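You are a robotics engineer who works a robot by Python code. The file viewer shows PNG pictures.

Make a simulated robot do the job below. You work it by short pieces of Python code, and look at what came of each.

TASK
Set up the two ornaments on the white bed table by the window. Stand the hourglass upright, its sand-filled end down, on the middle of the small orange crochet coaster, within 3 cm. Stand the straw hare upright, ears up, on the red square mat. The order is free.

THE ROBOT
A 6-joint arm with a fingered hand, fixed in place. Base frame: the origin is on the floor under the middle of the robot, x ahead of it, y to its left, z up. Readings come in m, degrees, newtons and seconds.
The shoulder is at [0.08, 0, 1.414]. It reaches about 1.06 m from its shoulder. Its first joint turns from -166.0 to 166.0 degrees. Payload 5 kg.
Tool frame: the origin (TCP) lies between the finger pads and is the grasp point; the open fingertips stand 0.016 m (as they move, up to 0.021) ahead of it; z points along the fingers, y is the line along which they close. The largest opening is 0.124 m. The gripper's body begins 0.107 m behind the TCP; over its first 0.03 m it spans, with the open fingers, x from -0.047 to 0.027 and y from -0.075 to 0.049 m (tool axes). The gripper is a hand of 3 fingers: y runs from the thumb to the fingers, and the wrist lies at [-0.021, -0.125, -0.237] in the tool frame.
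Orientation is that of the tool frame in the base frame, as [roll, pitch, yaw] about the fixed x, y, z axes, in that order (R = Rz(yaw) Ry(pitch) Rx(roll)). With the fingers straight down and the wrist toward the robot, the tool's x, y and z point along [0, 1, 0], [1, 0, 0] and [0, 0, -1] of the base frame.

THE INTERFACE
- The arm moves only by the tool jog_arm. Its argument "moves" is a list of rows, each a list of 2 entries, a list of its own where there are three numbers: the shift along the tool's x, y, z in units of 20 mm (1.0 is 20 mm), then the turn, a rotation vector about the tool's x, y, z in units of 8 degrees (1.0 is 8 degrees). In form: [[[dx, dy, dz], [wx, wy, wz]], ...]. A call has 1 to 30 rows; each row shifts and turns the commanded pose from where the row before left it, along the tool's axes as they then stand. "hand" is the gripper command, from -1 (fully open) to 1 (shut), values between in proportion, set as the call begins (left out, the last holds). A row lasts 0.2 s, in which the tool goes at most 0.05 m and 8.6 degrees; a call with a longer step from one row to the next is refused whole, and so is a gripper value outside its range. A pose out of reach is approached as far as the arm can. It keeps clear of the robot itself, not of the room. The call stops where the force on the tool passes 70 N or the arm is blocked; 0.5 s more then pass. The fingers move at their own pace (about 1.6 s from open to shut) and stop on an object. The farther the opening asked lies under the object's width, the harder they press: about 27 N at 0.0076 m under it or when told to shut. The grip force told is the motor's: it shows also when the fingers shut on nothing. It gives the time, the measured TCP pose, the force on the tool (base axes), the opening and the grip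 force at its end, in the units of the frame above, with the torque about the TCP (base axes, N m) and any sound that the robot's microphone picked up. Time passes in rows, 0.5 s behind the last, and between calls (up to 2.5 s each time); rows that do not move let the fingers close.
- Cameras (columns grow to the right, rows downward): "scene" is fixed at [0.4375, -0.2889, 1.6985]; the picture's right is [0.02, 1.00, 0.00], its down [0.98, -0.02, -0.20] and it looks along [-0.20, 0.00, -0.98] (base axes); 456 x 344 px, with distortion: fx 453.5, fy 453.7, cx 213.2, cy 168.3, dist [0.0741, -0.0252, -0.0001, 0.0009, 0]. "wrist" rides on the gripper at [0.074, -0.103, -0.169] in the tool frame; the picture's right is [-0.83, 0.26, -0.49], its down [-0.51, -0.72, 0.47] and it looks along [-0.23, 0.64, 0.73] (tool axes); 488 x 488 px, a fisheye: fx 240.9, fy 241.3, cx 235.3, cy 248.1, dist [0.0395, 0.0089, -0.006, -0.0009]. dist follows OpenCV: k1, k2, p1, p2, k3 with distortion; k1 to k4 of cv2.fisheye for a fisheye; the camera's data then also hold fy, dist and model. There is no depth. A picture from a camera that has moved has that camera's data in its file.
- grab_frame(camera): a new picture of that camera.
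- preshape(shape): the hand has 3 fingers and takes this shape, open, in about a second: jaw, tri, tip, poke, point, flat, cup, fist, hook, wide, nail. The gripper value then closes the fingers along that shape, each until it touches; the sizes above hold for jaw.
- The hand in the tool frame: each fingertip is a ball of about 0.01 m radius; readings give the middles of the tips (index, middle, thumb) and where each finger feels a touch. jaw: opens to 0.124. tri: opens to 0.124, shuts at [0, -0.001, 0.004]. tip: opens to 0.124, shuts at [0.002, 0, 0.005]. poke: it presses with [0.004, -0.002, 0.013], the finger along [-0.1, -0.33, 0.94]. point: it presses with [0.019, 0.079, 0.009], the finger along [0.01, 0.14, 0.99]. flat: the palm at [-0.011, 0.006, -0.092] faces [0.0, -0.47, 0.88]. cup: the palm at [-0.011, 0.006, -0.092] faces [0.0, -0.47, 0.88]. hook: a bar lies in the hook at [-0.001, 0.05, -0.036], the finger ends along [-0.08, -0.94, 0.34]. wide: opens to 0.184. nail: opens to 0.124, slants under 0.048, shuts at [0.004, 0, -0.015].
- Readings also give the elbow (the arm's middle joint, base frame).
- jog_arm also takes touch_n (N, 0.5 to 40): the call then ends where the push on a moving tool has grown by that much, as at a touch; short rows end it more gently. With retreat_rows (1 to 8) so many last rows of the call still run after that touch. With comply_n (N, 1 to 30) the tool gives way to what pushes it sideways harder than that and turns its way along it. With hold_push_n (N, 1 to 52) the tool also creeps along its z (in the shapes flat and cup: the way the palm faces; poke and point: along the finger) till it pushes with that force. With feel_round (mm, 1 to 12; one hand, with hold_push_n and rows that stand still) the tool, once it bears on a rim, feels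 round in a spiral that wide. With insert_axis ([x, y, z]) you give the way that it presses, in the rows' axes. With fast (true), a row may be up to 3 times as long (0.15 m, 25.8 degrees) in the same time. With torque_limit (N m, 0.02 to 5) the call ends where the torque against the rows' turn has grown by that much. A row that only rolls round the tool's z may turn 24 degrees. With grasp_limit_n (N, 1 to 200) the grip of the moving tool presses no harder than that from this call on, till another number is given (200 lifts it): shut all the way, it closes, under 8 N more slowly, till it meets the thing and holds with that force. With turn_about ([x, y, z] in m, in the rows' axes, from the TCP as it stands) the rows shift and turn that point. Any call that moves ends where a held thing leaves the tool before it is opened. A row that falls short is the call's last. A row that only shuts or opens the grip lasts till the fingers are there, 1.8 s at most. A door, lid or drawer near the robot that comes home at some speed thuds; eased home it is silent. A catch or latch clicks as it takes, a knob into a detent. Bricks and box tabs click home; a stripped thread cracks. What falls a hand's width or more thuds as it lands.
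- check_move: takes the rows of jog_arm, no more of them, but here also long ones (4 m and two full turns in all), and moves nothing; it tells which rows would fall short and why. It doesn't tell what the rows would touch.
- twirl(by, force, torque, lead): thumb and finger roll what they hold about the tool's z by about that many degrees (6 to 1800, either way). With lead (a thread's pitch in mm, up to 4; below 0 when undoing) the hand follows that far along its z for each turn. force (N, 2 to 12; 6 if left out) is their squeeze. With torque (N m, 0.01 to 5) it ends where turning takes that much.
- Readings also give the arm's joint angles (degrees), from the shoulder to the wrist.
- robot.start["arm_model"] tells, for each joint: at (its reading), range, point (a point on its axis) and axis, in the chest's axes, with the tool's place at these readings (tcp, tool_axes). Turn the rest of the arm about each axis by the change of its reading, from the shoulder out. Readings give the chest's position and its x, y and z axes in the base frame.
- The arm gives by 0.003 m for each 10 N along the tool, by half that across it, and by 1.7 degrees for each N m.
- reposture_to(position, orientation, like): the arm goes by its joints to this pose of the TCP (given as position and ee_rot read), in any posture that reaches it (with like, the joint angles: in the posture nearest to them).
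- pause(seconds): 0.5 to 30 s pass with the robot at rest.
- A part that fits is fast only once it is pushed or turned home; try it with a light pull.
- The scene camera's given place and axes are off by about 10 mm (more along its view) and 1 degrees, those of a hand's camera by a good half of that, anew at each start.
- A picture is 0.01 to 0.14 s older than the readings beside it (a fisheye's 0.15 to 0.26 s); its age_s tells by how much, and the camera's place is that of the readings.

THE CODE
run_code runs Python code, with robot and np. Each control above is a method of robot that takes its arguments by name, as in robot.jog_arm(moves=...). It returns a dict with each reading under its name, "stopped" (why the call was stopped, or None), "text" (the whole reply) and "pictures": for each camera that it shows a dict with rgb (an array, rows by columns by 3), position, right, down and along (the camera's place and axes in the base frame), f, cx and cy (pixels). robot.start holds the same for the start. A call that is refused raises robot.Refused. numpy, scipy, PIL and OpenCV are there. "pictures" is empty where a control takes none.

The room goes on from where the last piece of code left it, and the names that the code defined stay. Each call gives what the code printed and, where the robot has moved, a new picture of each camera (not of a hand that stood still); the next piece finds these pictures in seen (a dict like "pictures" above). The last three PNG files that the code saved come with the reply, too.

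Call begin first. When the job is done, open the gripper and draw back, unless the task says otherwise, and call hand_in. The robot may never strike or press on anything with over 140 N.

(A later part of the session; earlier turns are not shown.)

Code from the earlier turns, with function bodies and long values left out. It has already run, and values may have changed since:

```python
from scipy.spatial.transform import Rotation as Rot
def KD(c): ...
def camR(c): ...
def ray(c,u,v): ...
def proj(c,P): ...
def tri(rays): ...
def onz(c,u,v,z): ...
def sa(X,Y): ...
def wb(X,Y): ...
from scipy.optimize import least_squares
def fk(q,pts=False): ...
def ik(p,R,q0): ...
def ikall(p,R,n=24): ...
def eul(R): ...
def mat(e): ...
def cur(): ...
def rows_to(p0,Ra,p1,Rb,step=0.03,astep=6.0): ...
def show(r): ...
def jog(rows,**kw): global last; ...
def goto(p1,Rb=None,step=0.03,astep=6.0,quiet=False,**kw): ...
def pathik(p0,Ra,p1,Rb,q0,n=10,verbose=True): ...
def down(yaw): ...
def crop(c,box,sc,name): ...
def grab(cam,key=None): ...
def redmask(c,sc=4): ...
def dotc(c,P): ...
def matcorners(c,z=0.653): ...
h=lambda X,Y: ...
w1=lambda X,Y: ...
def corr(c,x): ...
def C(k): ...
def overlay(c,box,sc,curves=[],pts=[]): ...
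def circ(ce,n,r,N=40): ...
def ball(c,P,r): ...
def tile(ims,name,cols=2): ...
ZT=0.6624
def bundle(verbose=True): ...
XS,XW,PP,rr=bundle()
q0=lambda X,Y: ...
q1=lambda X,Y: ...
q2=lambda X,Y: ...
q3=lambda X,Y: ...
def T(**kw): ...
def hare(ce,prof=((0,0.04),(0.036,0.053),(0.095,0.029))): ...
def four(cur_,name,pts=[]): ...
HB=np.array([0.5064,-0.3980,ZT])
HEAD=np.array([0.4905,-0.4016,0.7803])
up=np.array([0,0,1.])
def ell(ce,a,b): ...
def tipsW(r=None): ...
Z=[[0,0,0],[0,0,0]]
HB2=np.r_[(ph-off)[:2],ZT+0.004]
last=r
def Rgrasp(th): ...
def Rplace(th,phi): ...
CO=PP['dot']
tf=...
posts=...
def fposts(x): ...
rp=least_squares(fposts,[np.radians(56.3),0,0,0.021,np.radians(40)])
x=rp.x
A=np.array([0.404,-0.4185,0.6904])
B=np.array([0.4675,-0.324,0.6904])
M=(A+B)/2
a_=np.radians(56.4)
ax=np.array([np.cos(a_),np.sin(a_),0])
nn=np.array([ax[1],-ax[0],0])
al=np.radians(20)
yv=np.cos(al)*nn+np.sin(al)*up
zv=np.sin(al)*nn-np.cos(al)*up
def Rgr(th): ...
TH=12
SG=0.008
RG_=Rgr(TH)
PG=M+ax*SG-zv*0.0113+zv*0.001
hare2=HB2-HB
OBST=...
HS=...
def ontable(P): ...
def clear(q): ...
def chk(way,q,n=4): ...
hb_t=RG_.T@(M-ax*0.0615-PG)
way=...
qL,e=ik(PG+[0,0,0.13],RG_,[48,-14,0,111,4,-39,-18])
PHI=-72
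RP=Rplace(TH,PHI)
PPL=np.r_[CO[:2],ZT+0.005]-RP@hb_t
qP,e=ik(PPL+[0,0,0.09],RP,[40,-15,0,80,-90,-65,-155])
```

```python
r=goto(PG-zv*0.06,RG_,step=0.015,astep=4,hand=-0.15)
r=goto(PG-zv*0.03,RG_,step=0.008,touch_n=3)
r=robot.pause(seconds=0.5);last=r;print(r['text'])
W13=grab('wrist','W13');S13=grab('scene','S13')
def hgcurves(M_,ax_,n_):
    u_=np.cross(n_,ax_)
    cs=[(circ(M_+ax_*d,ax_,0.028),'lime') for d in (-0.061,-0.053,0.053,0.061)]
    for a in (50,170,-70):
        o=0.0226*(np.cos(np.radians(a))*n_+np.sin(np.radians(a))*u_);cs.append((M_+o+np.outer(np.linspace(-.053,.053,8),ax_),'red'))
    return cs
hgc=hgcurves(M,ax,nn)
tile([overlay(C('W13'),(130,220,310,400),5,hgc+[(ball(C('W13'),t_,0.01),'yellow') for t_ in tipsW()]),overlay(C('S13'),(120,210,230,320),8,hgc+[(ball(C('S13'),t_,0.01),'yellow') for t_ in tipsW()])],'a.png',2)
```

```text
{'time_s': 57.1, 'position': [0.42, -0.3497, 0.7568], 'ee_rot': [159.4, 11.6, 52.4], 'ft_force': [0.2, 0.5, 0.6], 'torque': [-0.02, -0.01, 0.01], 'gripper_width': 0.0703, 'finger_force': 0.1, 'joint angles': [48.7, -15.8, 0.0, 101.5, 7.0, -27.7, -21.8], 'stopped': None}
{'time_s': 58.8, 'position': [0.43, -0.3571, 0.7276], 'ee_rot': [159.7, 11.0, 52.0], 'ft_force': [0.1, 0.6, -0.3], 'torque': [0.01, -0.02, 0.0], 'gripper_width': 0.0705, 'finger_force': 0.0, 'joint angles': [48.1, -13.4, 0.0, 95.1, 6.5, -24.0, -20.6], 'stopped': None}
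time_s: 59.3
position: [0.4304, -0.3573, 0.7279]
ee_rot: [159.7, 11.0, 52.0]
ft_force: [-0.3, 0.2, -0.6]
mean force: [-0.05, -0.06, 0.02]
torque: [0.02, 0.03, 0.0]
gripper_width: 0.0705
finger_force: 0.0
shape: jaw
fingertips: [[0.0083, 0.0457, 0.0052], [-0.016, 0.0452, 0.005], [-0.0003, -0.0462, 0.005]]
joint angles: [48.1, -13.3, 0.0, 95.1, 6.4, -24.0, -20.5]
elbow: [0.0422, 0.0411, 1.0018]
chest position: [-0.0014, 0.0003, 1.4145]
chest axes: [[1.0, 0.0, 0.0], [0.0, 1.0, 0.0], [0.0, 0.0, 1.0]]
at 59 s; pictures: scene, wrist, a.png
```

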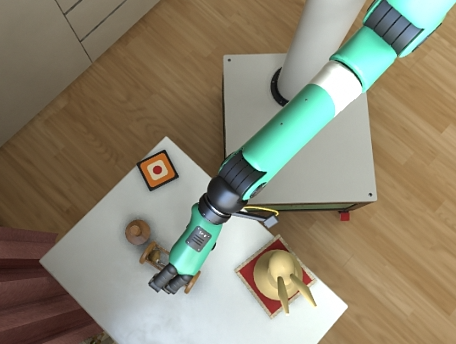

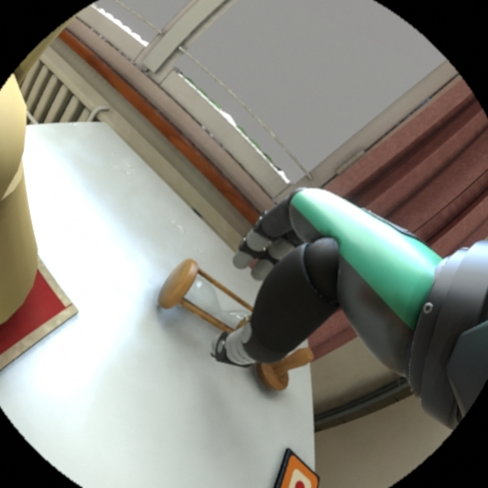

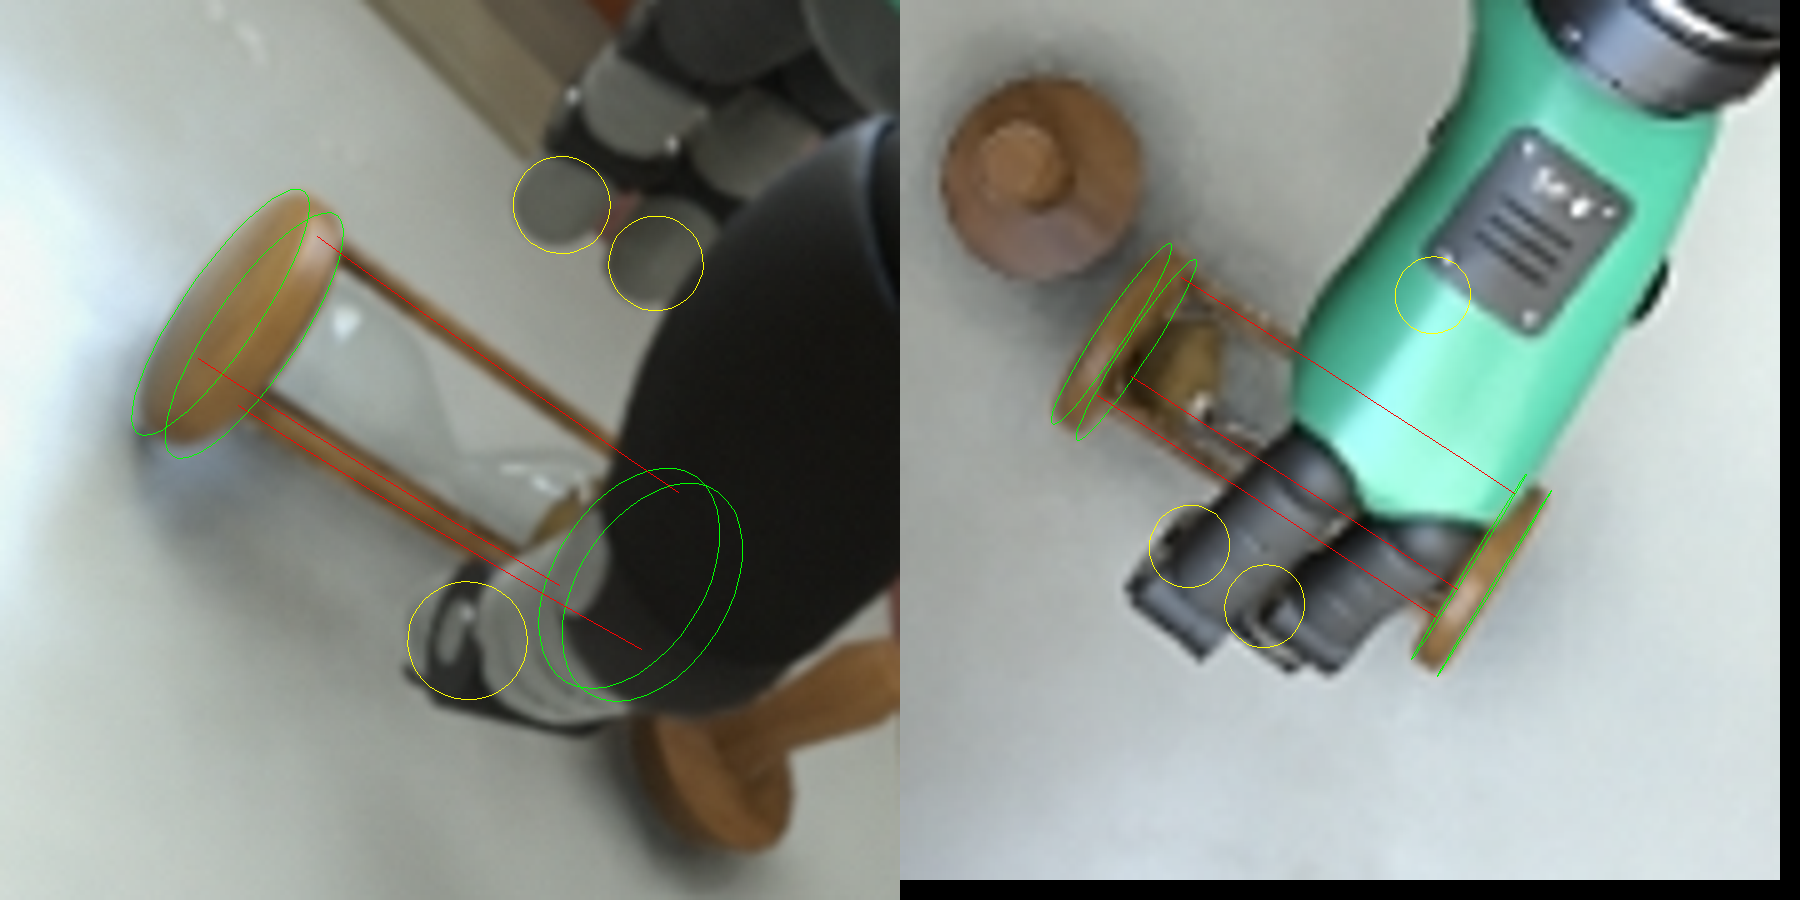

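```python
r=goto(PG,RG_,step=0.005,touch_n=2.5)
print(r.get('touch'))
if not r['stopped']:
    r=jog([Z]*12,hand=1.0,grasp_limit_n=7);print(r['text'])
W14=grab('wrist','W14');S14=grab('scene','S14')
tile([overlay(C('W14'),(130,220,310,400),5,hgc+[(ball(C('W14'),t_,0.01),'yellow') for t_ in tipsW()]),overlay(C('S14'),(120,210,330,320),4,hgc)],'a.png',2)
```

```text
{'time_s': 60.9, 'position': [0.4379, -0.3648, 0.6995], 'ee_rot': [159.4, 11.3, 52.3], 'ft_force': [-0.7, 0.5, 0.3], 'torque': [0.01, -0.01, -0.03], 'gripper_width': 0.0705, 'finger_force': 0.1, 'joint angles': [48.0, -11.0, 0.0, 88.4, 8.3, -19.4, -22.9], 'stopped': None}
None
time_s: 64.5
position: [0.4377, -0.3646, 0.6994]
ee_rot: [159.6, 11.2, 52.4]
ft_force: [0.8, 0.4, -0.5]
mean force: [0.06, 0.12, -0.17]
torque: [0.0, 0.01, 0.01]
gripper_width: 0.0342
finger_force: 6.8
shape: jaw
fingertips: [[0.0085, 0.0211, 0.0045], [-0.0151, 0.0246, 0.005], [0.0, -0.0327, 0.0025]]
touch: [[0.0085, 0.0166, -0.0023], [-0.0174, 0.0188, -0.0004], [-0.0006, -0.0241, 0.0021]]
joint angles: [48.0, -11.0, 0.0, 88.4, 8.3, -19.4, -22.9]
elbow: [0.0514, 0.0283, 0.9985]
joints allow a turn about the tool's z of: [0.0, 0.0]
chest position: [-0.0014, 0.0003, 1.4145]
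chest axes: [[1.0, 0.0, 0.0], [0.0, 1.0, 0.0], [0.0, 0.0, 1.0]]
at 65 s; pictures: scene, wrist, a.png
```

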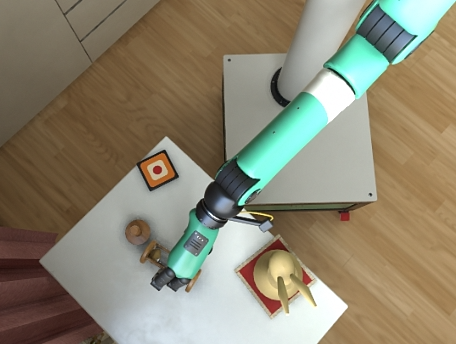

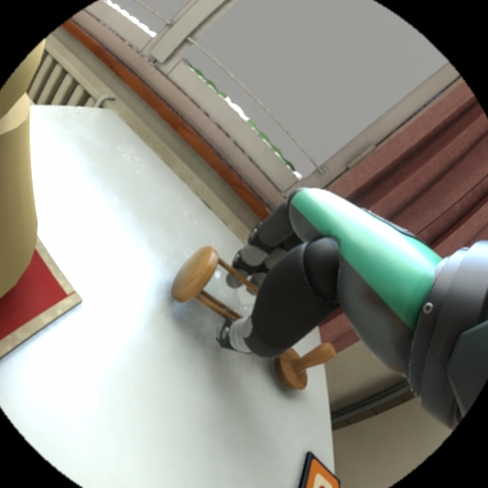

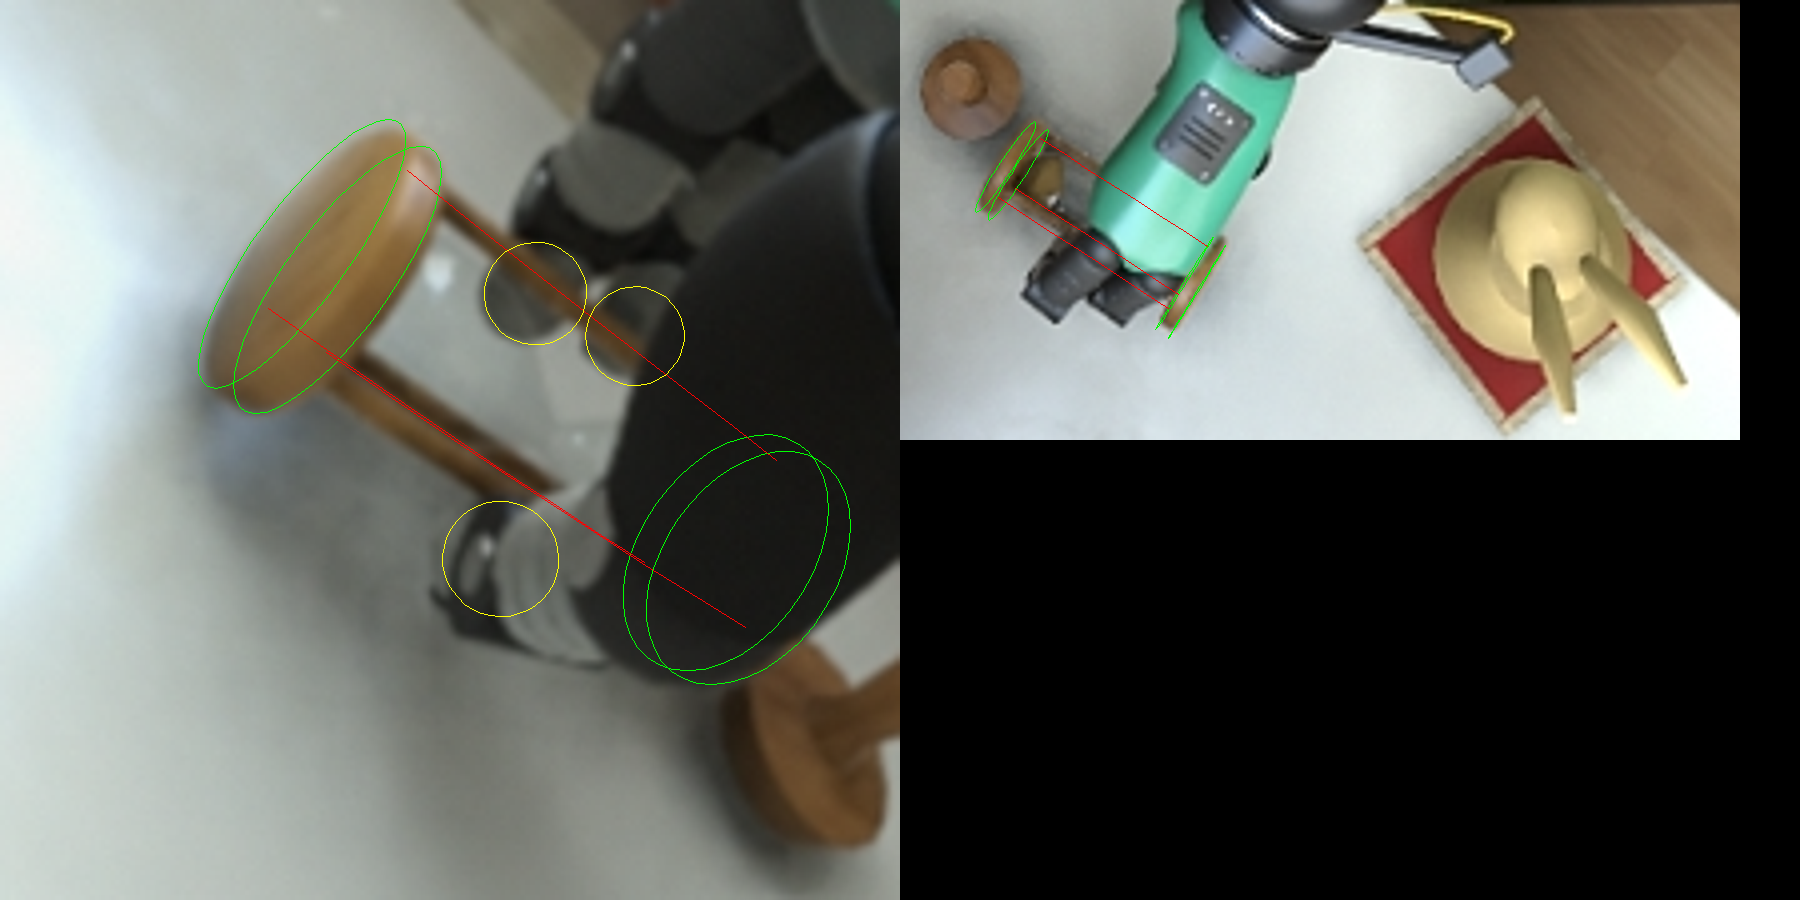

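```python
r=jog([Z]*3,hand=1.0,grasp_limit_n=12);print(r['text'])
pg2,Rg2=cur()
r=goto(pg2+[0,0,0.02],Rg2,step=0.004)
r=goto(pg2+[-0.005,-0.003,0.07],Rg2,step=0.01)
r=robot.pause(seconds=1.0);last=r;print(r['text'])
W15=grab('wrist','W15');S15=grab('scene','S15')
Mt=Rg2.T@(M-pg2);axt=Rg2.T@ax;nt=Rg2.T@nn
def held():
    p,R=cur();return hgcurves(p+R@Mt,R@axt,R@nt)
tile([overlay(C('W15'),(130,220,310,400),5,held()),overlay(C('S15'),(120,210,230,320),8,held())],'a.png',2)
```

```text
time_s: 65.2
position: [0.4377, -0.3646, 0.6994]
ee_rot: [159.6, 11.2, 52.4]
ft_force: [0.7, -0.2, 0.1]
mean force: [-0.29, -0.09, 0.11]
torque: [0.0, -0.01, -0.01]
gripper_width: 0.0314
finger_force: 12.1
shape: jaw
fingertips: [[0.0086, 0.0193, 0.0055], [-0.0151, 0.0246, 0.005], [-0.0004, -0.0326, 0.0043]]
touch: [[0.0095, 0.0178, -0.0009], [-0.017, 0.0186, 0.0007], [-0.001, -0.0242, 0.0017]]
joint angles: [48.0, -11.0, 0.0, 88.4, 8.3, -19.4, -22.9]
elbow: [0.0514, 0.0283, 0.9985]
joints allow a turn about the tool's z of: [0.0, 0.0]
chest position: [-0.0014, 0.0003, 1.4145]
chest axes: [[1.0, 0.0, 0.0], [0.0, 1.0, 0.0], [0.0, 0.0, 1.0]]
{'time_s': 66.7, 'position': [0.438, -0.3633, 0.7197], 'ee_rot': [159.5, 11.2, 52.3], 'ft_force': [-0.4, -0.3, 0.4], 'torque': [0.0, -0.01, 0.0], 'gripper_width': 0.0261, 'finger_force': 12.2, 'joint angles': [47.9, -12.0, 0.0, 92.5, 7.0, -22.5, -21.5], 'stopped': None}
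{'time_s': 68.4, 'position': [0.4313, -0.3661, 0.7683], 'ee_rot': [159.6, 11.3, 52.3], 'ft_force': [-0.3, 0.1, -0.3], 'torque': [0.0, 0.01, 0.02], 'gripper_width': 0.026, 'finger_force': 11.8, 'joint angles': [49.3, -13.4, 0.0, 101.5, 7.6, -30.2, -22.2], 'stopped': None}
time_s: 69.4
position: [0.4309, -0.3674, 0.7696]
ee_rot: [159.6, 11.4, 52.3]
ft_force: [0.0, -0.5, -0.6]
mean force: [0.07, -0.06, -0.35]
torque: [0.04, 0.0, 0.01]
gripper_width: 0.0259
finger_force: 12.4
shape: jaw
fingertips: [[0.0075, 0.0162, 0.0044], [-0.015, 0.0205, 0.0047], [0.0009, -0.0256, 0.0024]]
touch: [[0.0077, 0.0195, -0.0141], [-0.0179, 0.016, -0.0002], [0.0001, -0.023, -0.0126]]
joint angles: [49.3, -13.5, 0.0, 101.6, 7.5, -30.3, -22.2]
elbow: [0.0408, 0.0447, 0.9991]
chest position: [-0.0014, 0.0003, 1.4145]
chest axes: [[1.0, 0.0, 0.0], [0.0, 1.0, 0.0], [0.0, 0.0, 1.0]]
at 69 s; pictures: scene, wrist, a.png
```

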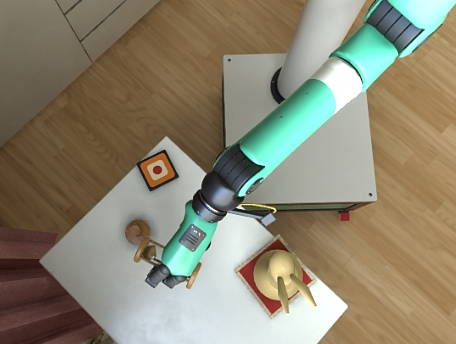

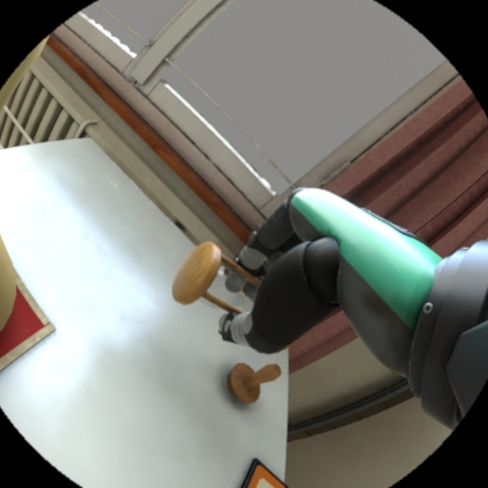

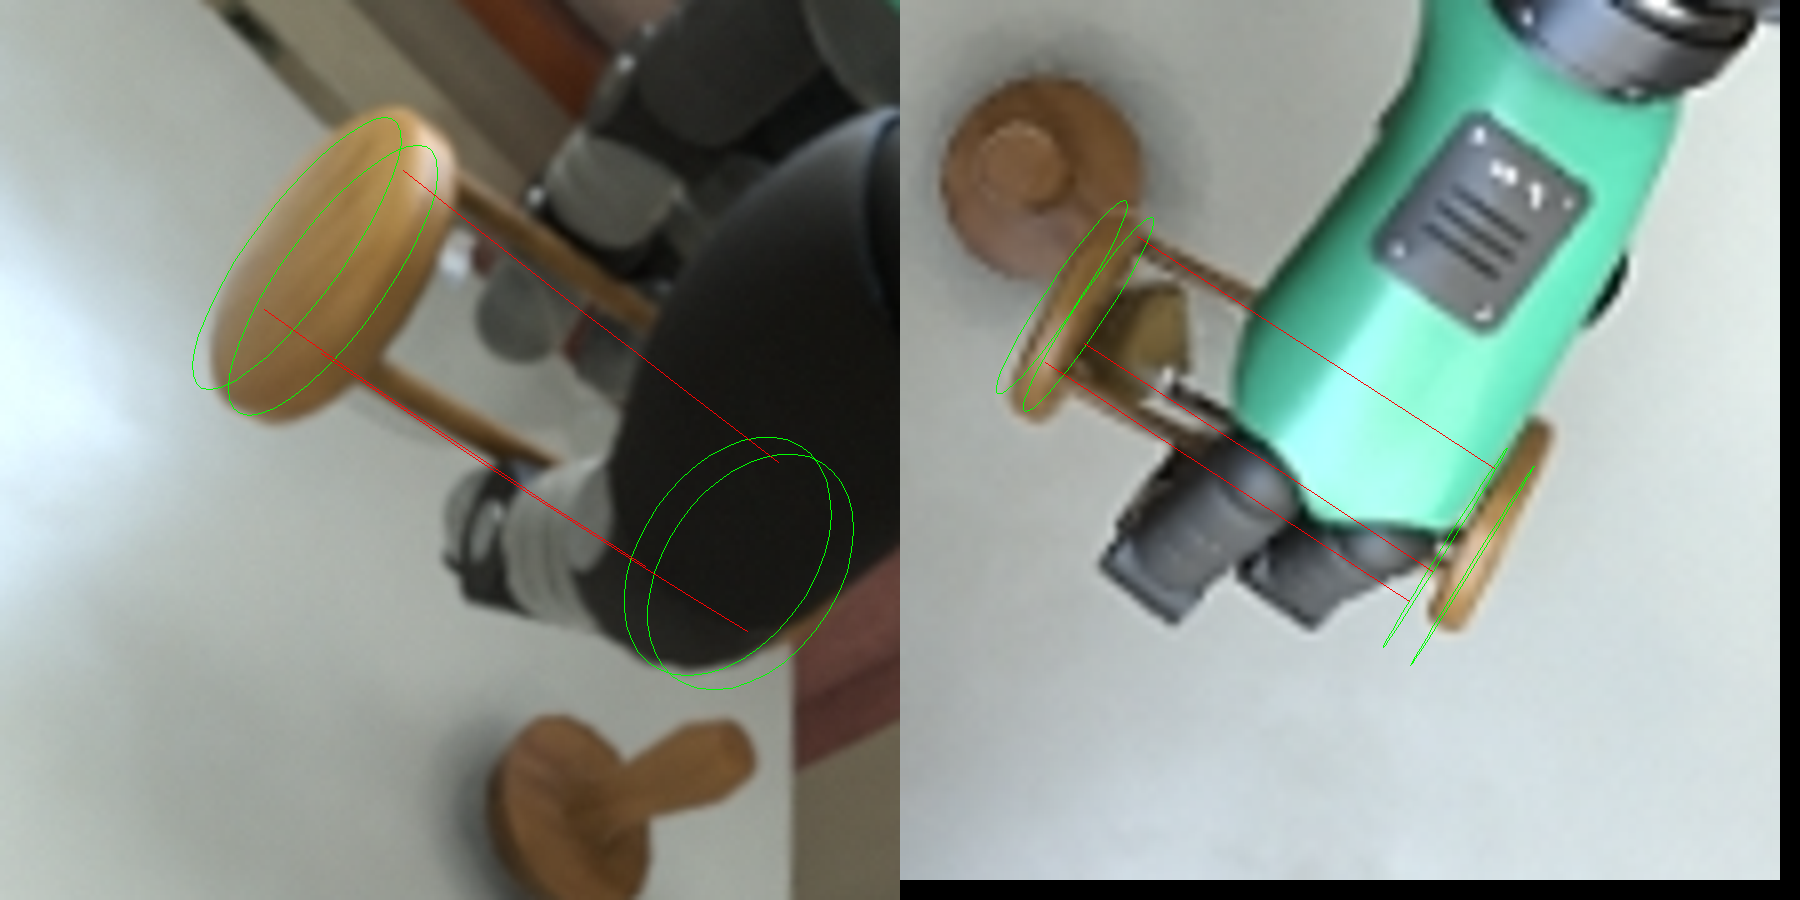

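```python
POSE={'15':cur()}
pS=np.array([0.39,-0.38,0.85]);pE=PPL+[0,0,0.05]
qS,e=ik(pS,Rg2,last['joint angles']);qE,e2=ik(pE,RP,[35,-18,0,80,-88,-72,-162]);print(qS.round(0),e,qE.round(0),e2)
path=[];q=qS
for u in np.linspace(0,1,33)[1:]:
    R=fk(qS+(qE-qS)*u)[1];p=pS+(pE-pS)*np.array([1-(1-u)**1.6,1-(1-u)**1.6,u**2])
    q,e=ik(p,R,q);path.append((p,R,q))
    if len(path)%4==0: print(q.round(0),round(e,4),p,(p+R@hb_t).round(3),clear(q))
def rows_path(p0,Ra,pts):
    rows=[]
    for pt in pts:
        rows+=rows_to(p0,Ra,pt[0],pt[1],0.03,6);p0,Ra=pt[0],pt[1]
    return rows
r=goto(pS,Rg2,step=0.012)
print(robot.check_move(moves=rows_path(*cur(),path[1::2]) if len(rows_path(*cur(),path[1::2]))<=30 else rows_path(*cur(),path[:29]))['text'])
```

```text
[ 57. -16.   0. 116.  15. -44. -31.] 6.454476305410823e-15 [  35.  -18.    0.   83.  -88.  -72. -164.] 2.713872186572016e-14
[ 52. -14.   0. 119.   0. -56. -45.] 0.0 [ 0.3563 -0.3822  0.849 ] [ 0.335 -0.448  0.863] (np.float64(0.157), np.float64(0.204))
[ 47. -13.   0. 118. -12. -66. -62.] 0.0 [ 0.3253 -0.3843  0.8461] [ 0.328 -0.449  0.873] (np.float64(0.131), np.float64(0.171))
[ 42. -13.   0. 115. -24. -72. -81.] 0.0 [ 0.2973 -0.3861  0.8411] [ 0.328 -0.444  0.867] (np.float64(0.108), np.float64(0.134))
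[ 38. -14.   0. 111. -35. -75. -99.] 0.0 [ 0.2725 -0.3878  0.8342] [ 0.325 -0.433  0.844] (np.float64(0.105), np.float64(0.103))
[  35.  -15.    0.  105.  -47.  -76. -118.] 0.0 [ 0.2512 -0.3892  0.8254] [ 0.313 -0.42   0.811] (np.float64(0.114), np.float64(0.084))
[  34.  -17.    0.   99.  -59.  -75. -135.] 0.0 [ 0.2337 -0.3903  0.8145] [ 0.288 -0.408  0.774] (np.float64(0.094), np.float64(0.081))
[  34.  -18.    0.   92.  -73.  -73. -150.] 0.0 [ 0.2209 -0.3912  0.8017] [ 0.254 -0.402  0.74 ] (np.float64(0.083), np.float64(0.089))
[  35.  -18.    0.   83.  -88.  -72. -164.] 0.0 [ 0.2146 -0.3916  0.7869] [ 0.218 -0.401  0.717] (np.float64(0.092), np.float64(0.092))
{'time_s': 71.3, 'position': [0.3905, -0.3797, 0.8508], 'ee_rot': [159.5, 11.3, 52.4], 'ft_force': [0.8, 0.0, -0.4], 'torque': [0.0, -0.02, -0.02], 'gripper_width': 0.0259, 'finger_force': 11.7, 'joint angles': [56.8, -15.8, 0.0, 116.1, 15.0, -43.7, -30.7], 'stopped': None}
Traceback (most recent call last):
  File "code27", line 16, in <module>
    print(robot.check_move(moves=rows_path(*cur(),path[1::2]) if len(rows_path(*cur(),path[1::2]))<=30 else rows_path(*cur(),path[:29]))['text'])
          ~~~~~~~~~~~~~~~~^^^^^^^^^^^^^^^^^^^^^^^^^^^^^^^^^^^^^^^^^^^^^^^^^^^^^^^^^^^^^^^^^^^^^^^^^^^^^^^^^^^^^^^^^^^^^^^^^^^^^^^^^^^^^^
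Refused: the rows must be a list of 1 to 30 entries
at 71 s; pictures: scene, wrist
```

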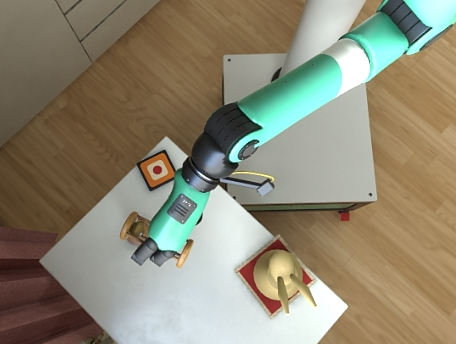

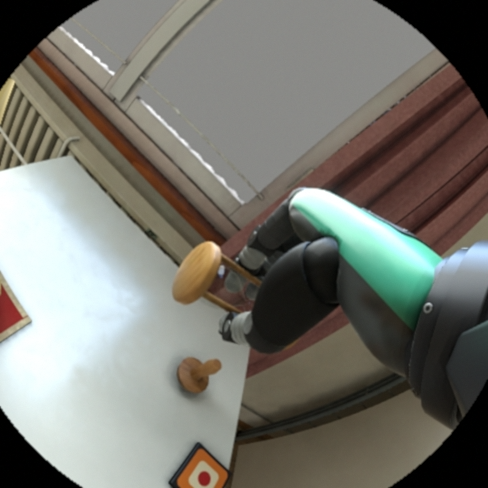

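```python
def longrows(p0,Ra,pts):
    rows=[]
    for pt in pts:
        rows+=rows_to(p0,Ra,pt[0],pt[1],1,180);p0,Ra=pt[0],pt[1]
    return rows
ck=robot.check_move(moves=longrows(*cur(),path[1::2]));print(ck['text'])
def snap(k):
    global last
    r=robot.pause(seconds=0.6);last=r;grab('wrist','W'+k);grab('scene','S'+k);POSE[k]=cur();show(r);print(r.get('touch'))
snap('16')
if 'every row is in reach' in ck['text']:
    r=jog(rows_path(*cur(),path[:10]));snap('17')
    r=jog(rows_path(*cur(),path[10:18]));snap('18')
def around(c,P,hw,sc,curves=[]):
    u,v=proj(c,P)[0];u=int(u);v=int(v);return overlay(c,(u-hw,v-hw,u+hw,v+hw),sc,curves),(u-hw,v-hw)
def heldat(k):
    p,R=POSE[k];return hgcurves(p+R@Mt,R@axt,R@nt)
tile([around(C('S'+k),POSE[k][0],55,7,heldat(k))[0] for k in ('16','17','18')]+[overlay(C('W18'),(150,220,290,360),5.5,heldat('18'))],'a.png')
```

```text
every row is in reach
fingertips at the last pose, as now bent (base frame): [[0.201, -0.402, 0.793], [0.196, -0.399, 0.771], [0.239, -0.387, 0.785]]
{'time_s': 71.9, 'position': [0.3906, -0.3799, 0.8504], 'ee_rot': [159.6, 11.2, 52.3], 'ft_force': [-0.3, 1.2, -0.1], 'torque': [0.02, 0.01, -0.04], 'gripper_width': 0.0259, 'finger_force': 12.2, 'joint angles': [56.8, -15.8, 0.0, 116.0, 14.8, -43.7, -30.6], 'stopped': None}
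[[0.0083, 0.0198, -0.0138], [-0.0192, 0.016, 0.0003], [0.0001, -0.0232, -0.013]]
{'time_s': 76.9, 'position': [0.3114, -0.3859, 0.8441], 'ee_rot': [-135.1, 39.2, 120.8], 'ft_force': [-0.3, 0.3, 0.3], 'torque': [0.03, 0.01, 0.01], 'gripper_width': 0.0252, 'finger_force': 12.5, 'joint angles': [44.4, -12.6, 0.0, 117.5, -18.2, -69.2, -71.5], 'stopped': None}
[[0.0074, 0.0197, -0.0165], [-0.0193, 0.0144, 0.0017], [0.0001, -0.0236, -0.0126]]
{'time_s': 81.2, 'position': [0.2605, -0.3881, 0.8296], 'ee_rot': [-98.2, 2.0, 167.4], 'ft_force': [0.1, 0.6, -0.6], 'torque': [-0.02, -0.02, -0.03], 'gripper_width': 0.0263, 'finger_force': 12.0, 'joint angles': [36.4, -14.7, 0.0, 108.7, -41.0, -75.1, -108.9], 'stopped': None}
[[0.0091, 0.02, -0.015], [-0.0201, 0.0162, 0.0001], [-0.0007, -0.0224, -0.0152]]
at 81 s; pictures: scene, wrist, a.png
```

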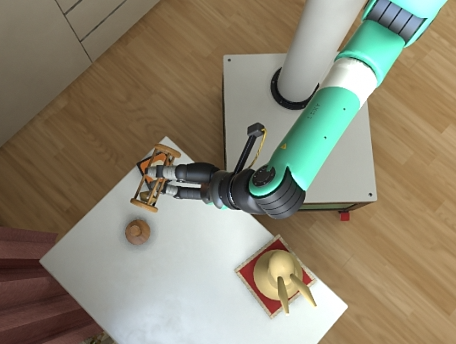

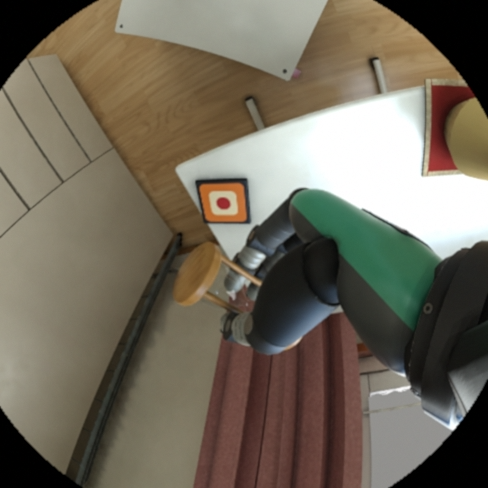

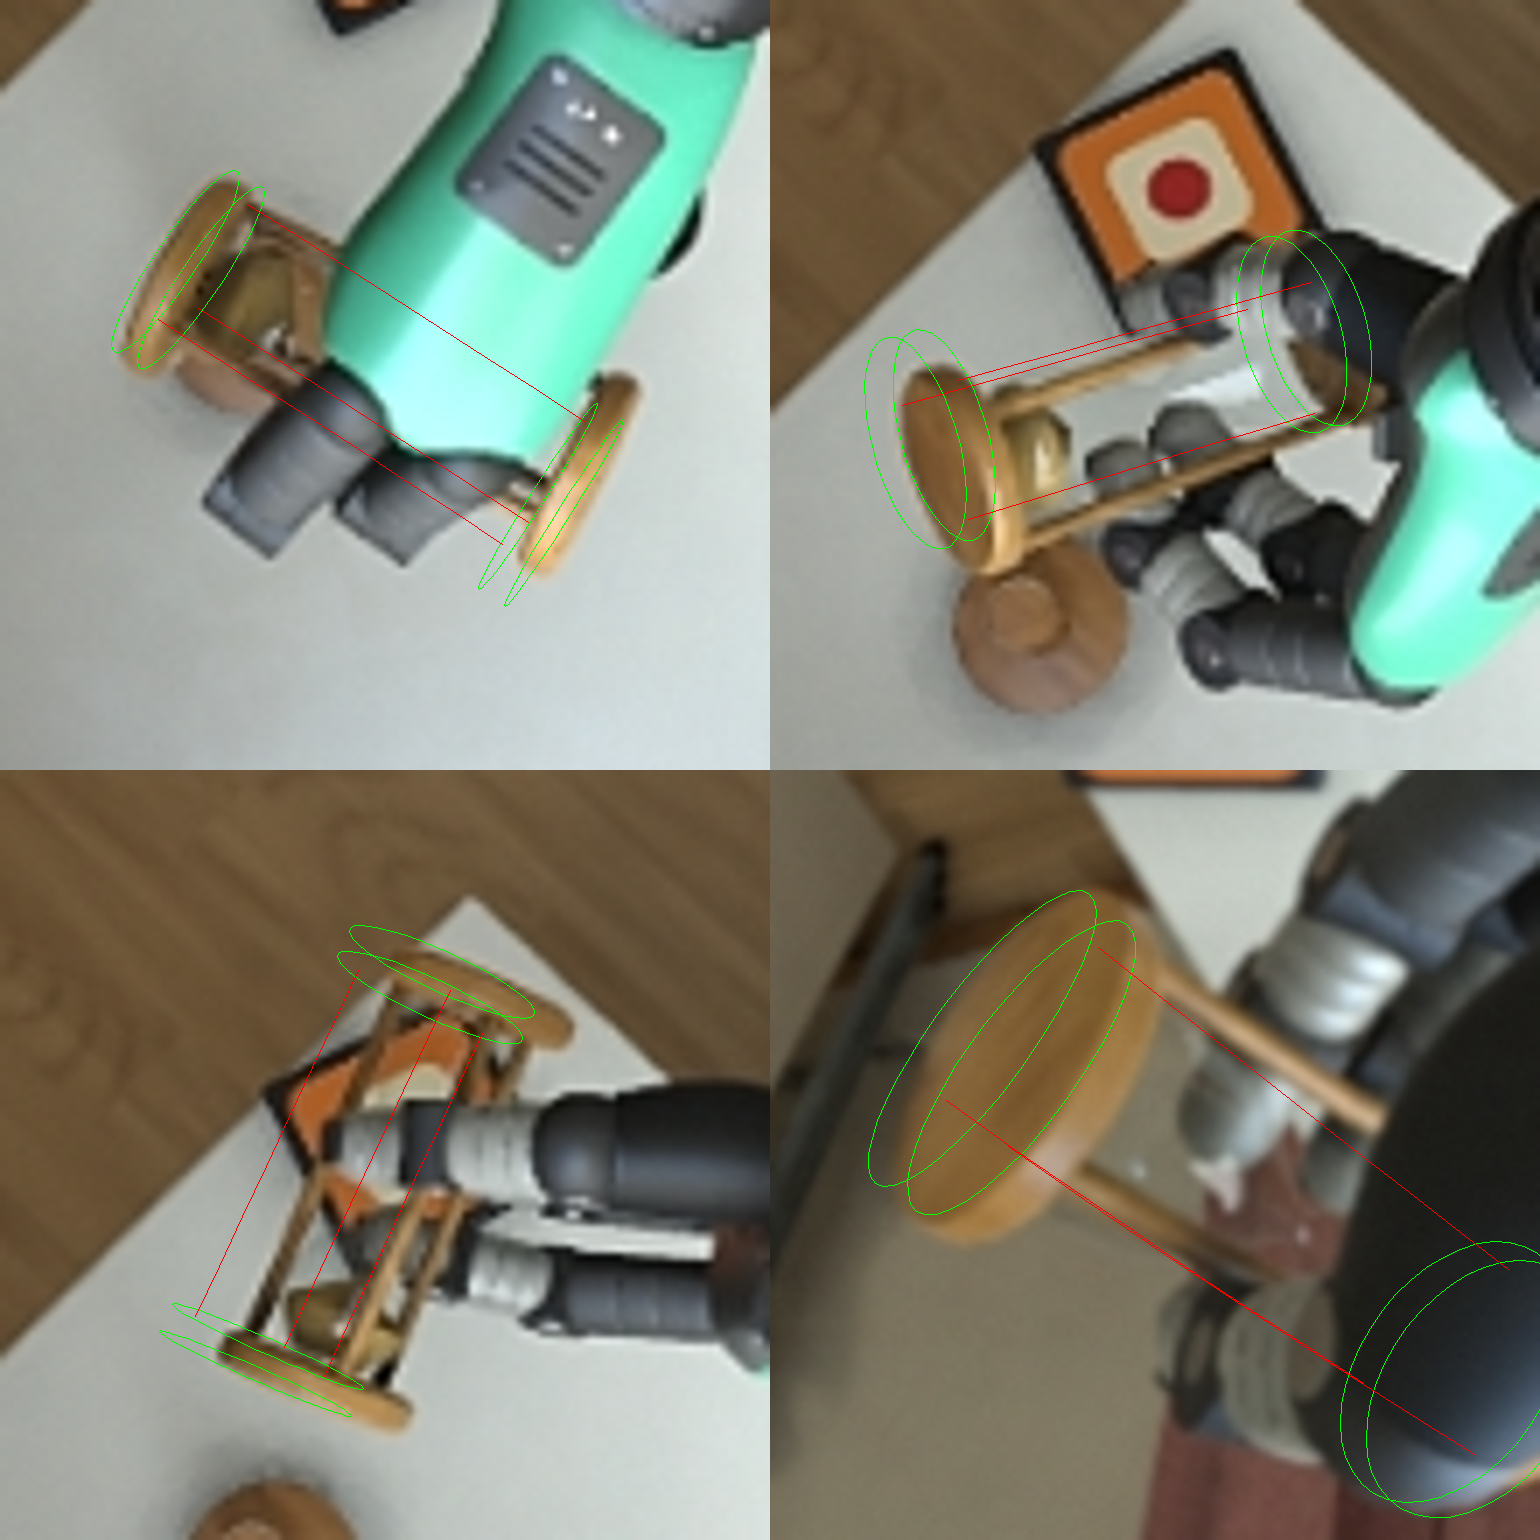

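```python
org={k:around(C('S'+k),POSE[k][0],55,7)[1] for k in ('16','17','18')}
def sp(k,X,Y):
    ox,oy={'16':(0,0),'17':(770,0),'18':(0,770)}[k];return (org[k][0]+(X-ox)/7-.5,org[k][1]+(Y-oy)/7-.5)
wp=lambda X,Y:(150+(X-770)/5.5-.5,220+(Y-770)/5.5-.5)
s15=lambda X,Y:(120+(X-900)/8-.5,210+Y/8-.5)
PTS=[('S16',-1,sp('16',183,278)),('S16',1,sp('16',580,476)),('S17',-1,sp('17',964,470)),('S18',-1,sp('18',315,1380)),('S18',1,sp('18',476,998)),('W18',1,wp(1035,1066)),('S15',-1,s15(1080,316)),('S15',1,s15(1492,526))]
LNS=[('S17',50,sp('17',1025,535)),('S17',50,sp('17',1370,412)),('S17',170,sp('17',1000,410)),('S17',170,sp('17',1190,347)),
('S18',-70,sp('18',255,1325)),('S18',-70,sp('18',390,1010)),('S18',170,sp('18',345,1365)),('S18',170,sp('18',412,1210)),('S18',50,sp('18',392,1355)),('S18',50,sp('18',520,1055)),
('W18',50,wp(1165,980)),('W18',50,wp(1375,1115))]
def inhand(x):
    Rr=Rot.from_rotvec(x[3:6]).as_matrix();return Mt+x[:3],Rr@axt,Rr@nt
def fh(x):
    m,a,n=inhand(x);res=[]
    for v,sg,uv in PTS:
        p,R=POSE[v[1:]];p=p+(x[6:9] if v[0]=='S' else 0);o,d=ray(C(v),*uv);res+=list(np.cross(p+R@(m+a*sg*0.057)-o,d)/0.001)
    for v,an,uv in LNS:
        p,R=POSE[v[1:]];p=p+(x[6:9] if v[0]=='S' else 0);o,d=ray(C(v),*uv);P=p+R@(m+0.0226*(np.cos(np.radians(an))*n+np.sin(np.radians(an))*np.cross(n,a)));k=np.cross(d,R@a);res.append((P-o)@k/np.linalg.norm(k)/0.001)
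    return np.r_[res,x[6:9]/0.002]
rh=least_squares(fh,np.zeros(9),loss='soft_l1');print(rh.x,rh.fun.round(1))
Mt2,axt2,nt2=inhand(rh.x);print(Mt,Mt2,axt,axt2,np.degrees(np.arccos(axt@axt2)))
def heldat(k,d=0):
    p,R=POSE[k];return hgcurves(p+d+R@Mt2,R@axt2,R@nt2)
tile([around(C('S'+k),POSE[k][0],55,7,heldat(k,rh.x[6:9]))[0] for k in ('16','17','18')]+[overlay(C('W18'),(150,220,290,360),5.5,heldat('18'))],'a.png')
```

```text
[-0.0032  0.0008 -0.009   0.0223  0.0081 -0.1053  0.0006  0.0049  0.0001] [-2.2 -0.8  0.3 -0.2 -0.2  0.   0.4  1.6 -0.3  0.2  0.5 -0.1 -1.2  0.2
  0.3 -0.5 -0.8  1.   0.  -0.6  0.1  0.4  0.1  0.   2.7 -1.8  1.7 -0.6
 -0.8 -0.1 -0.4 -0.3 -0.3  0.   0.8 -0.3  0.3  2.5  0. ]
[-0.0046 -0.0012  0.0103] [-0.0078 -0.0004  0.0013] [ 0.9786  0.0022 -0.2059] [ 0.9719 -0.096  -0.2149] 5.661471434758137
at 81 s; pictures: a.png
```

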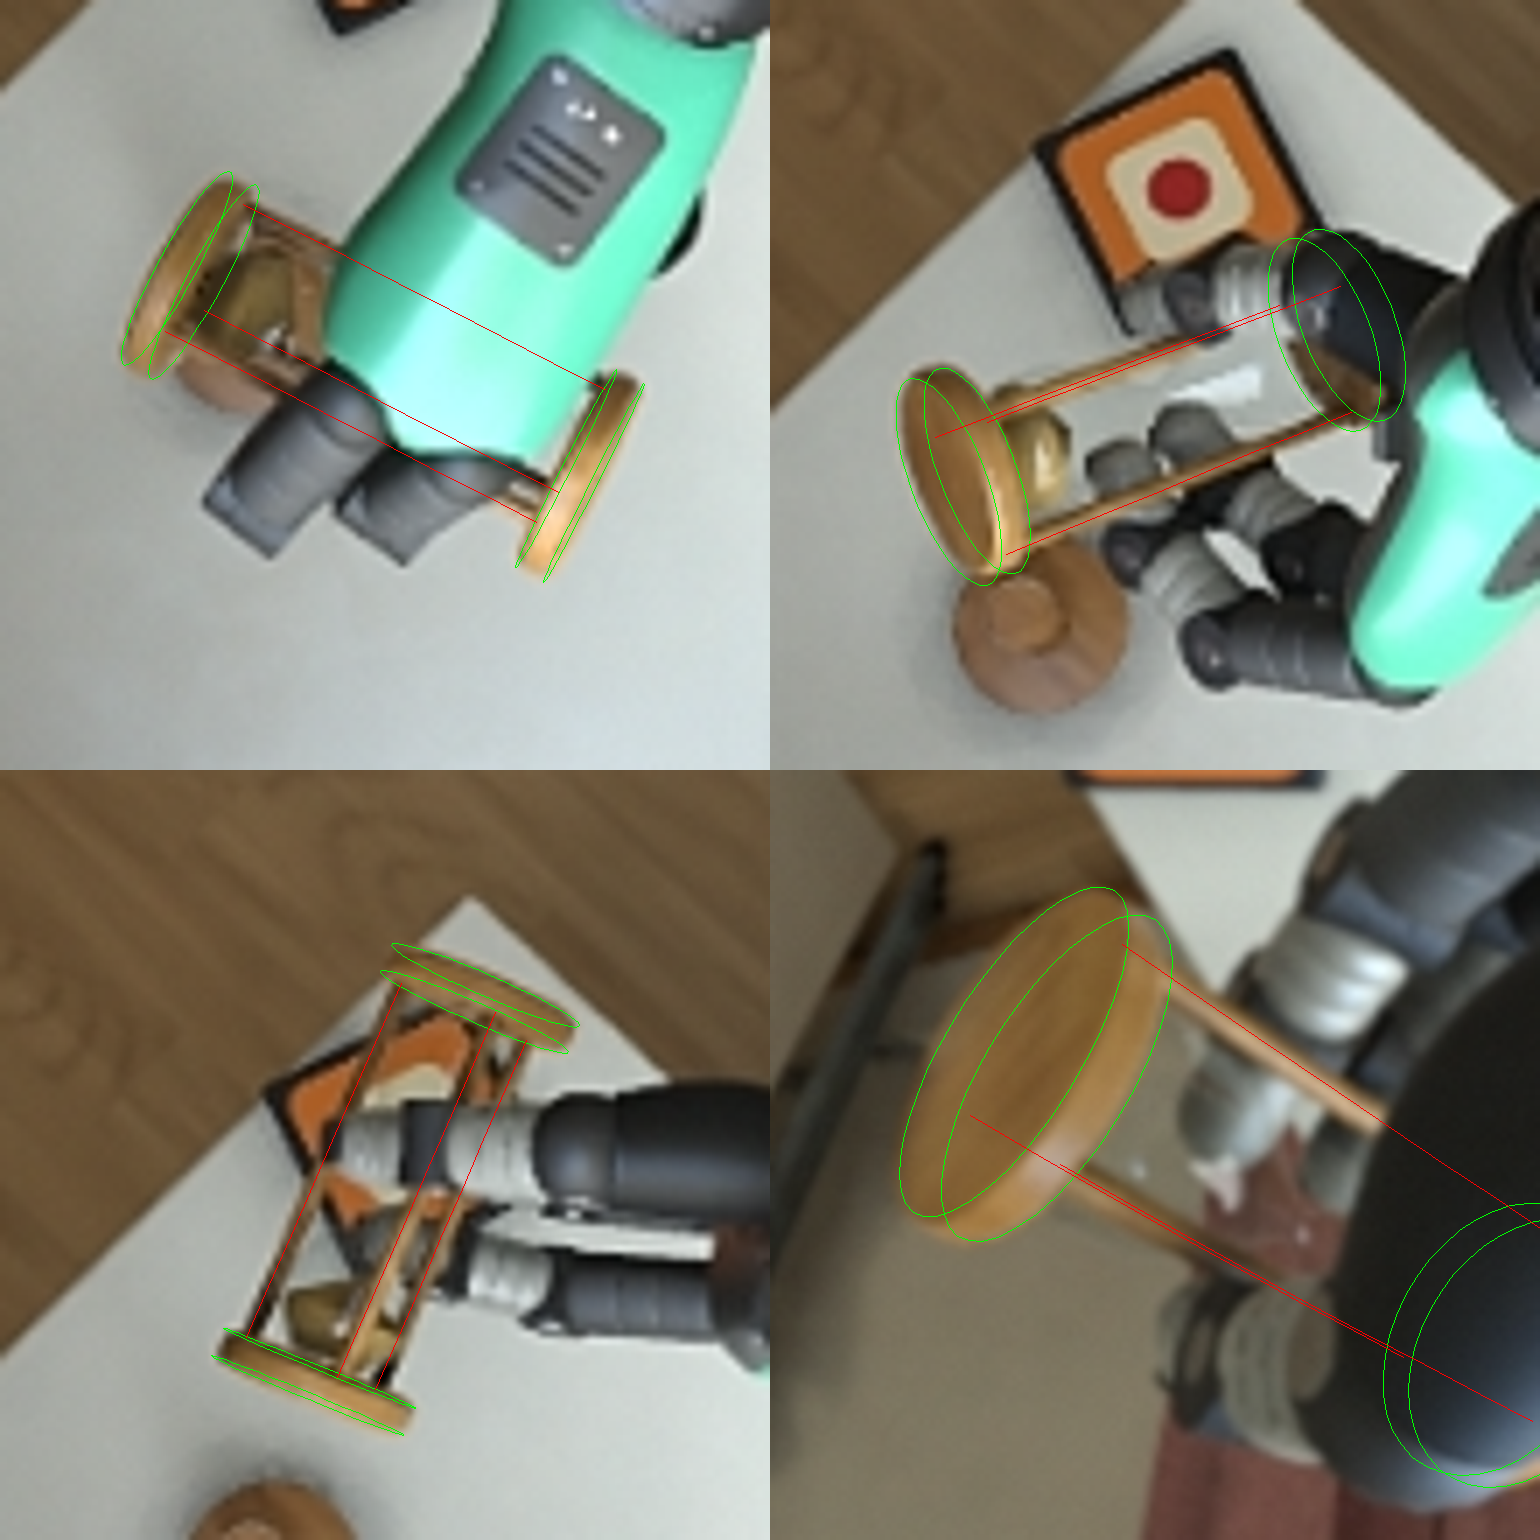

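```python
def align(R,a_t):
    v=R@a_t;k=np.cross(v,up);return Rot.from_rotvec(k/np.linalg.norm(k)*np.arcsin(np.linalg.norm(k))).as_matrix()@R
RP2=align(RP,axt2);hb2=Mt2-axt2*0.0615
PPL2=np.r_[CO[:2],ZT+0.005]-RP2@hb2
print(PPL2,RP2@axt2)
chk([(path[27][0],path[27][1]),(PPL2+[0,0,0.04],RP2),(PPL2,RP2),(PPL2-RP2[:,2]*0.09+[0,0,0.005],RP2)],path[27][2],2)
pts=path[18:28]+[(PPL2+[0,0,0.04],RP2)]
ck=robot.check_move(moves=longrows(*cur(),pts+[(PPL2,RP2)]));print(ck['text'])
if 'every row is in reach' in ck['text']:
    r=jog(rows_path(*cur(),path[18:28]));show(r)
    r=goto(PPL2+[0,0,0.04],RP2,step=0.01,astep=3)
    snap('19')
    dotc_=[(circ(CO,up,0.028),'cyan')]
    tile([around(C('S19'),POSE['19'][0],45,9,heldat('19',rh.x[6:9])+dotc_)[0],overlay(C('W19'),(130,200,330,400),4,heldat('19')+dotc_)],'a.png')
```

```text
[ 0.2169 -0.4022  0.7368] [-0.  0.  1.]
[  35.  -18.    0.   87.  -79.  -71. -156.] 0.0 (np.float64(0.085), np.float64(0.088))
[  38.  -18.    0.   83.  -85.  -67. -162.] 0.0 (np.float64(0.093), np.float64(0.082))
-
[  38.  -16.    0.   79.  -87.  -67. -158.] 0.0 (np.float64(0.09), np.float64(0.063))
[  38.  -15.    0.   73.  -88.  -67. -155.] 0.0 (np.float64(0.09), np.float64(0.044))
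-
[  31.  -20.    0.   80.  -84.  -73. -155.] 0.0 (np.float64(0.11), np.float64(0.069))
[  21.  -25.    0.   85.  -79.  -82. -154.] 0.0 (np.float64(0.138), np.float64(0.097))
-
every row is in reach
fingertips at the last pose, as now bent (base frame): [[0.203, -0.413, 0.743], [0.199, -0.408, 0.719], [0.24, -0.396, 0.738]]
{'time_s': 85.6, 'position': [0.2208, -0.3919, 0.8012], 'ee_rot': [-104.5, -62.7, -153.3], 'ft_force': [-0.1, 0.1, 0.3], 'torque': [0.03, -0.03, -0.03], 'gripper_width': 0.0264, 'finger_force': 12.0, 'joint angles': [34.2, -18.8, 0.0, 92.3, -72.5, -72.6, -150.7], 'stopped': None}
{'time_s': 87.7, 'position': [0.2167, -0.402, 0.7767], 'ee_rot': [-155.3, -76.5, -96.2], 'ft_force': [0.1, -0.7, -0.9], 'torque': [0.01, 0.0, 0.0], 'gripper_width': 0.024, 'finger_force': 11.8, 'joint angles': [37.8, -18.1, 0.0, 83.8, -85.2, -67.6, -161.8], 'stopped': None}
{'time_s': 88.3, 'position': [0.2168, -0.402, 0.7768], 'ee_rot': [-155.3, -76.5, -96.3], 'ft_force': [-0.4, 0.0, -0.8], 'torque': [-0.03, 0.01, 0.0], 'gripper_width': 0.0239, 'finger_force': 12.3, 'joint angles': [37.8, -18.1, 0.0, 83.8, -85.1, -67.6, -161.8], 'stopped': None}
[[0.0087, 0.0195, -0.0148], [-0.0184, 0.0146, 0.0001], [0.0, -0.0238, -0.0142]]
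at 88 s; pictures: scene, wrist, a.png
```

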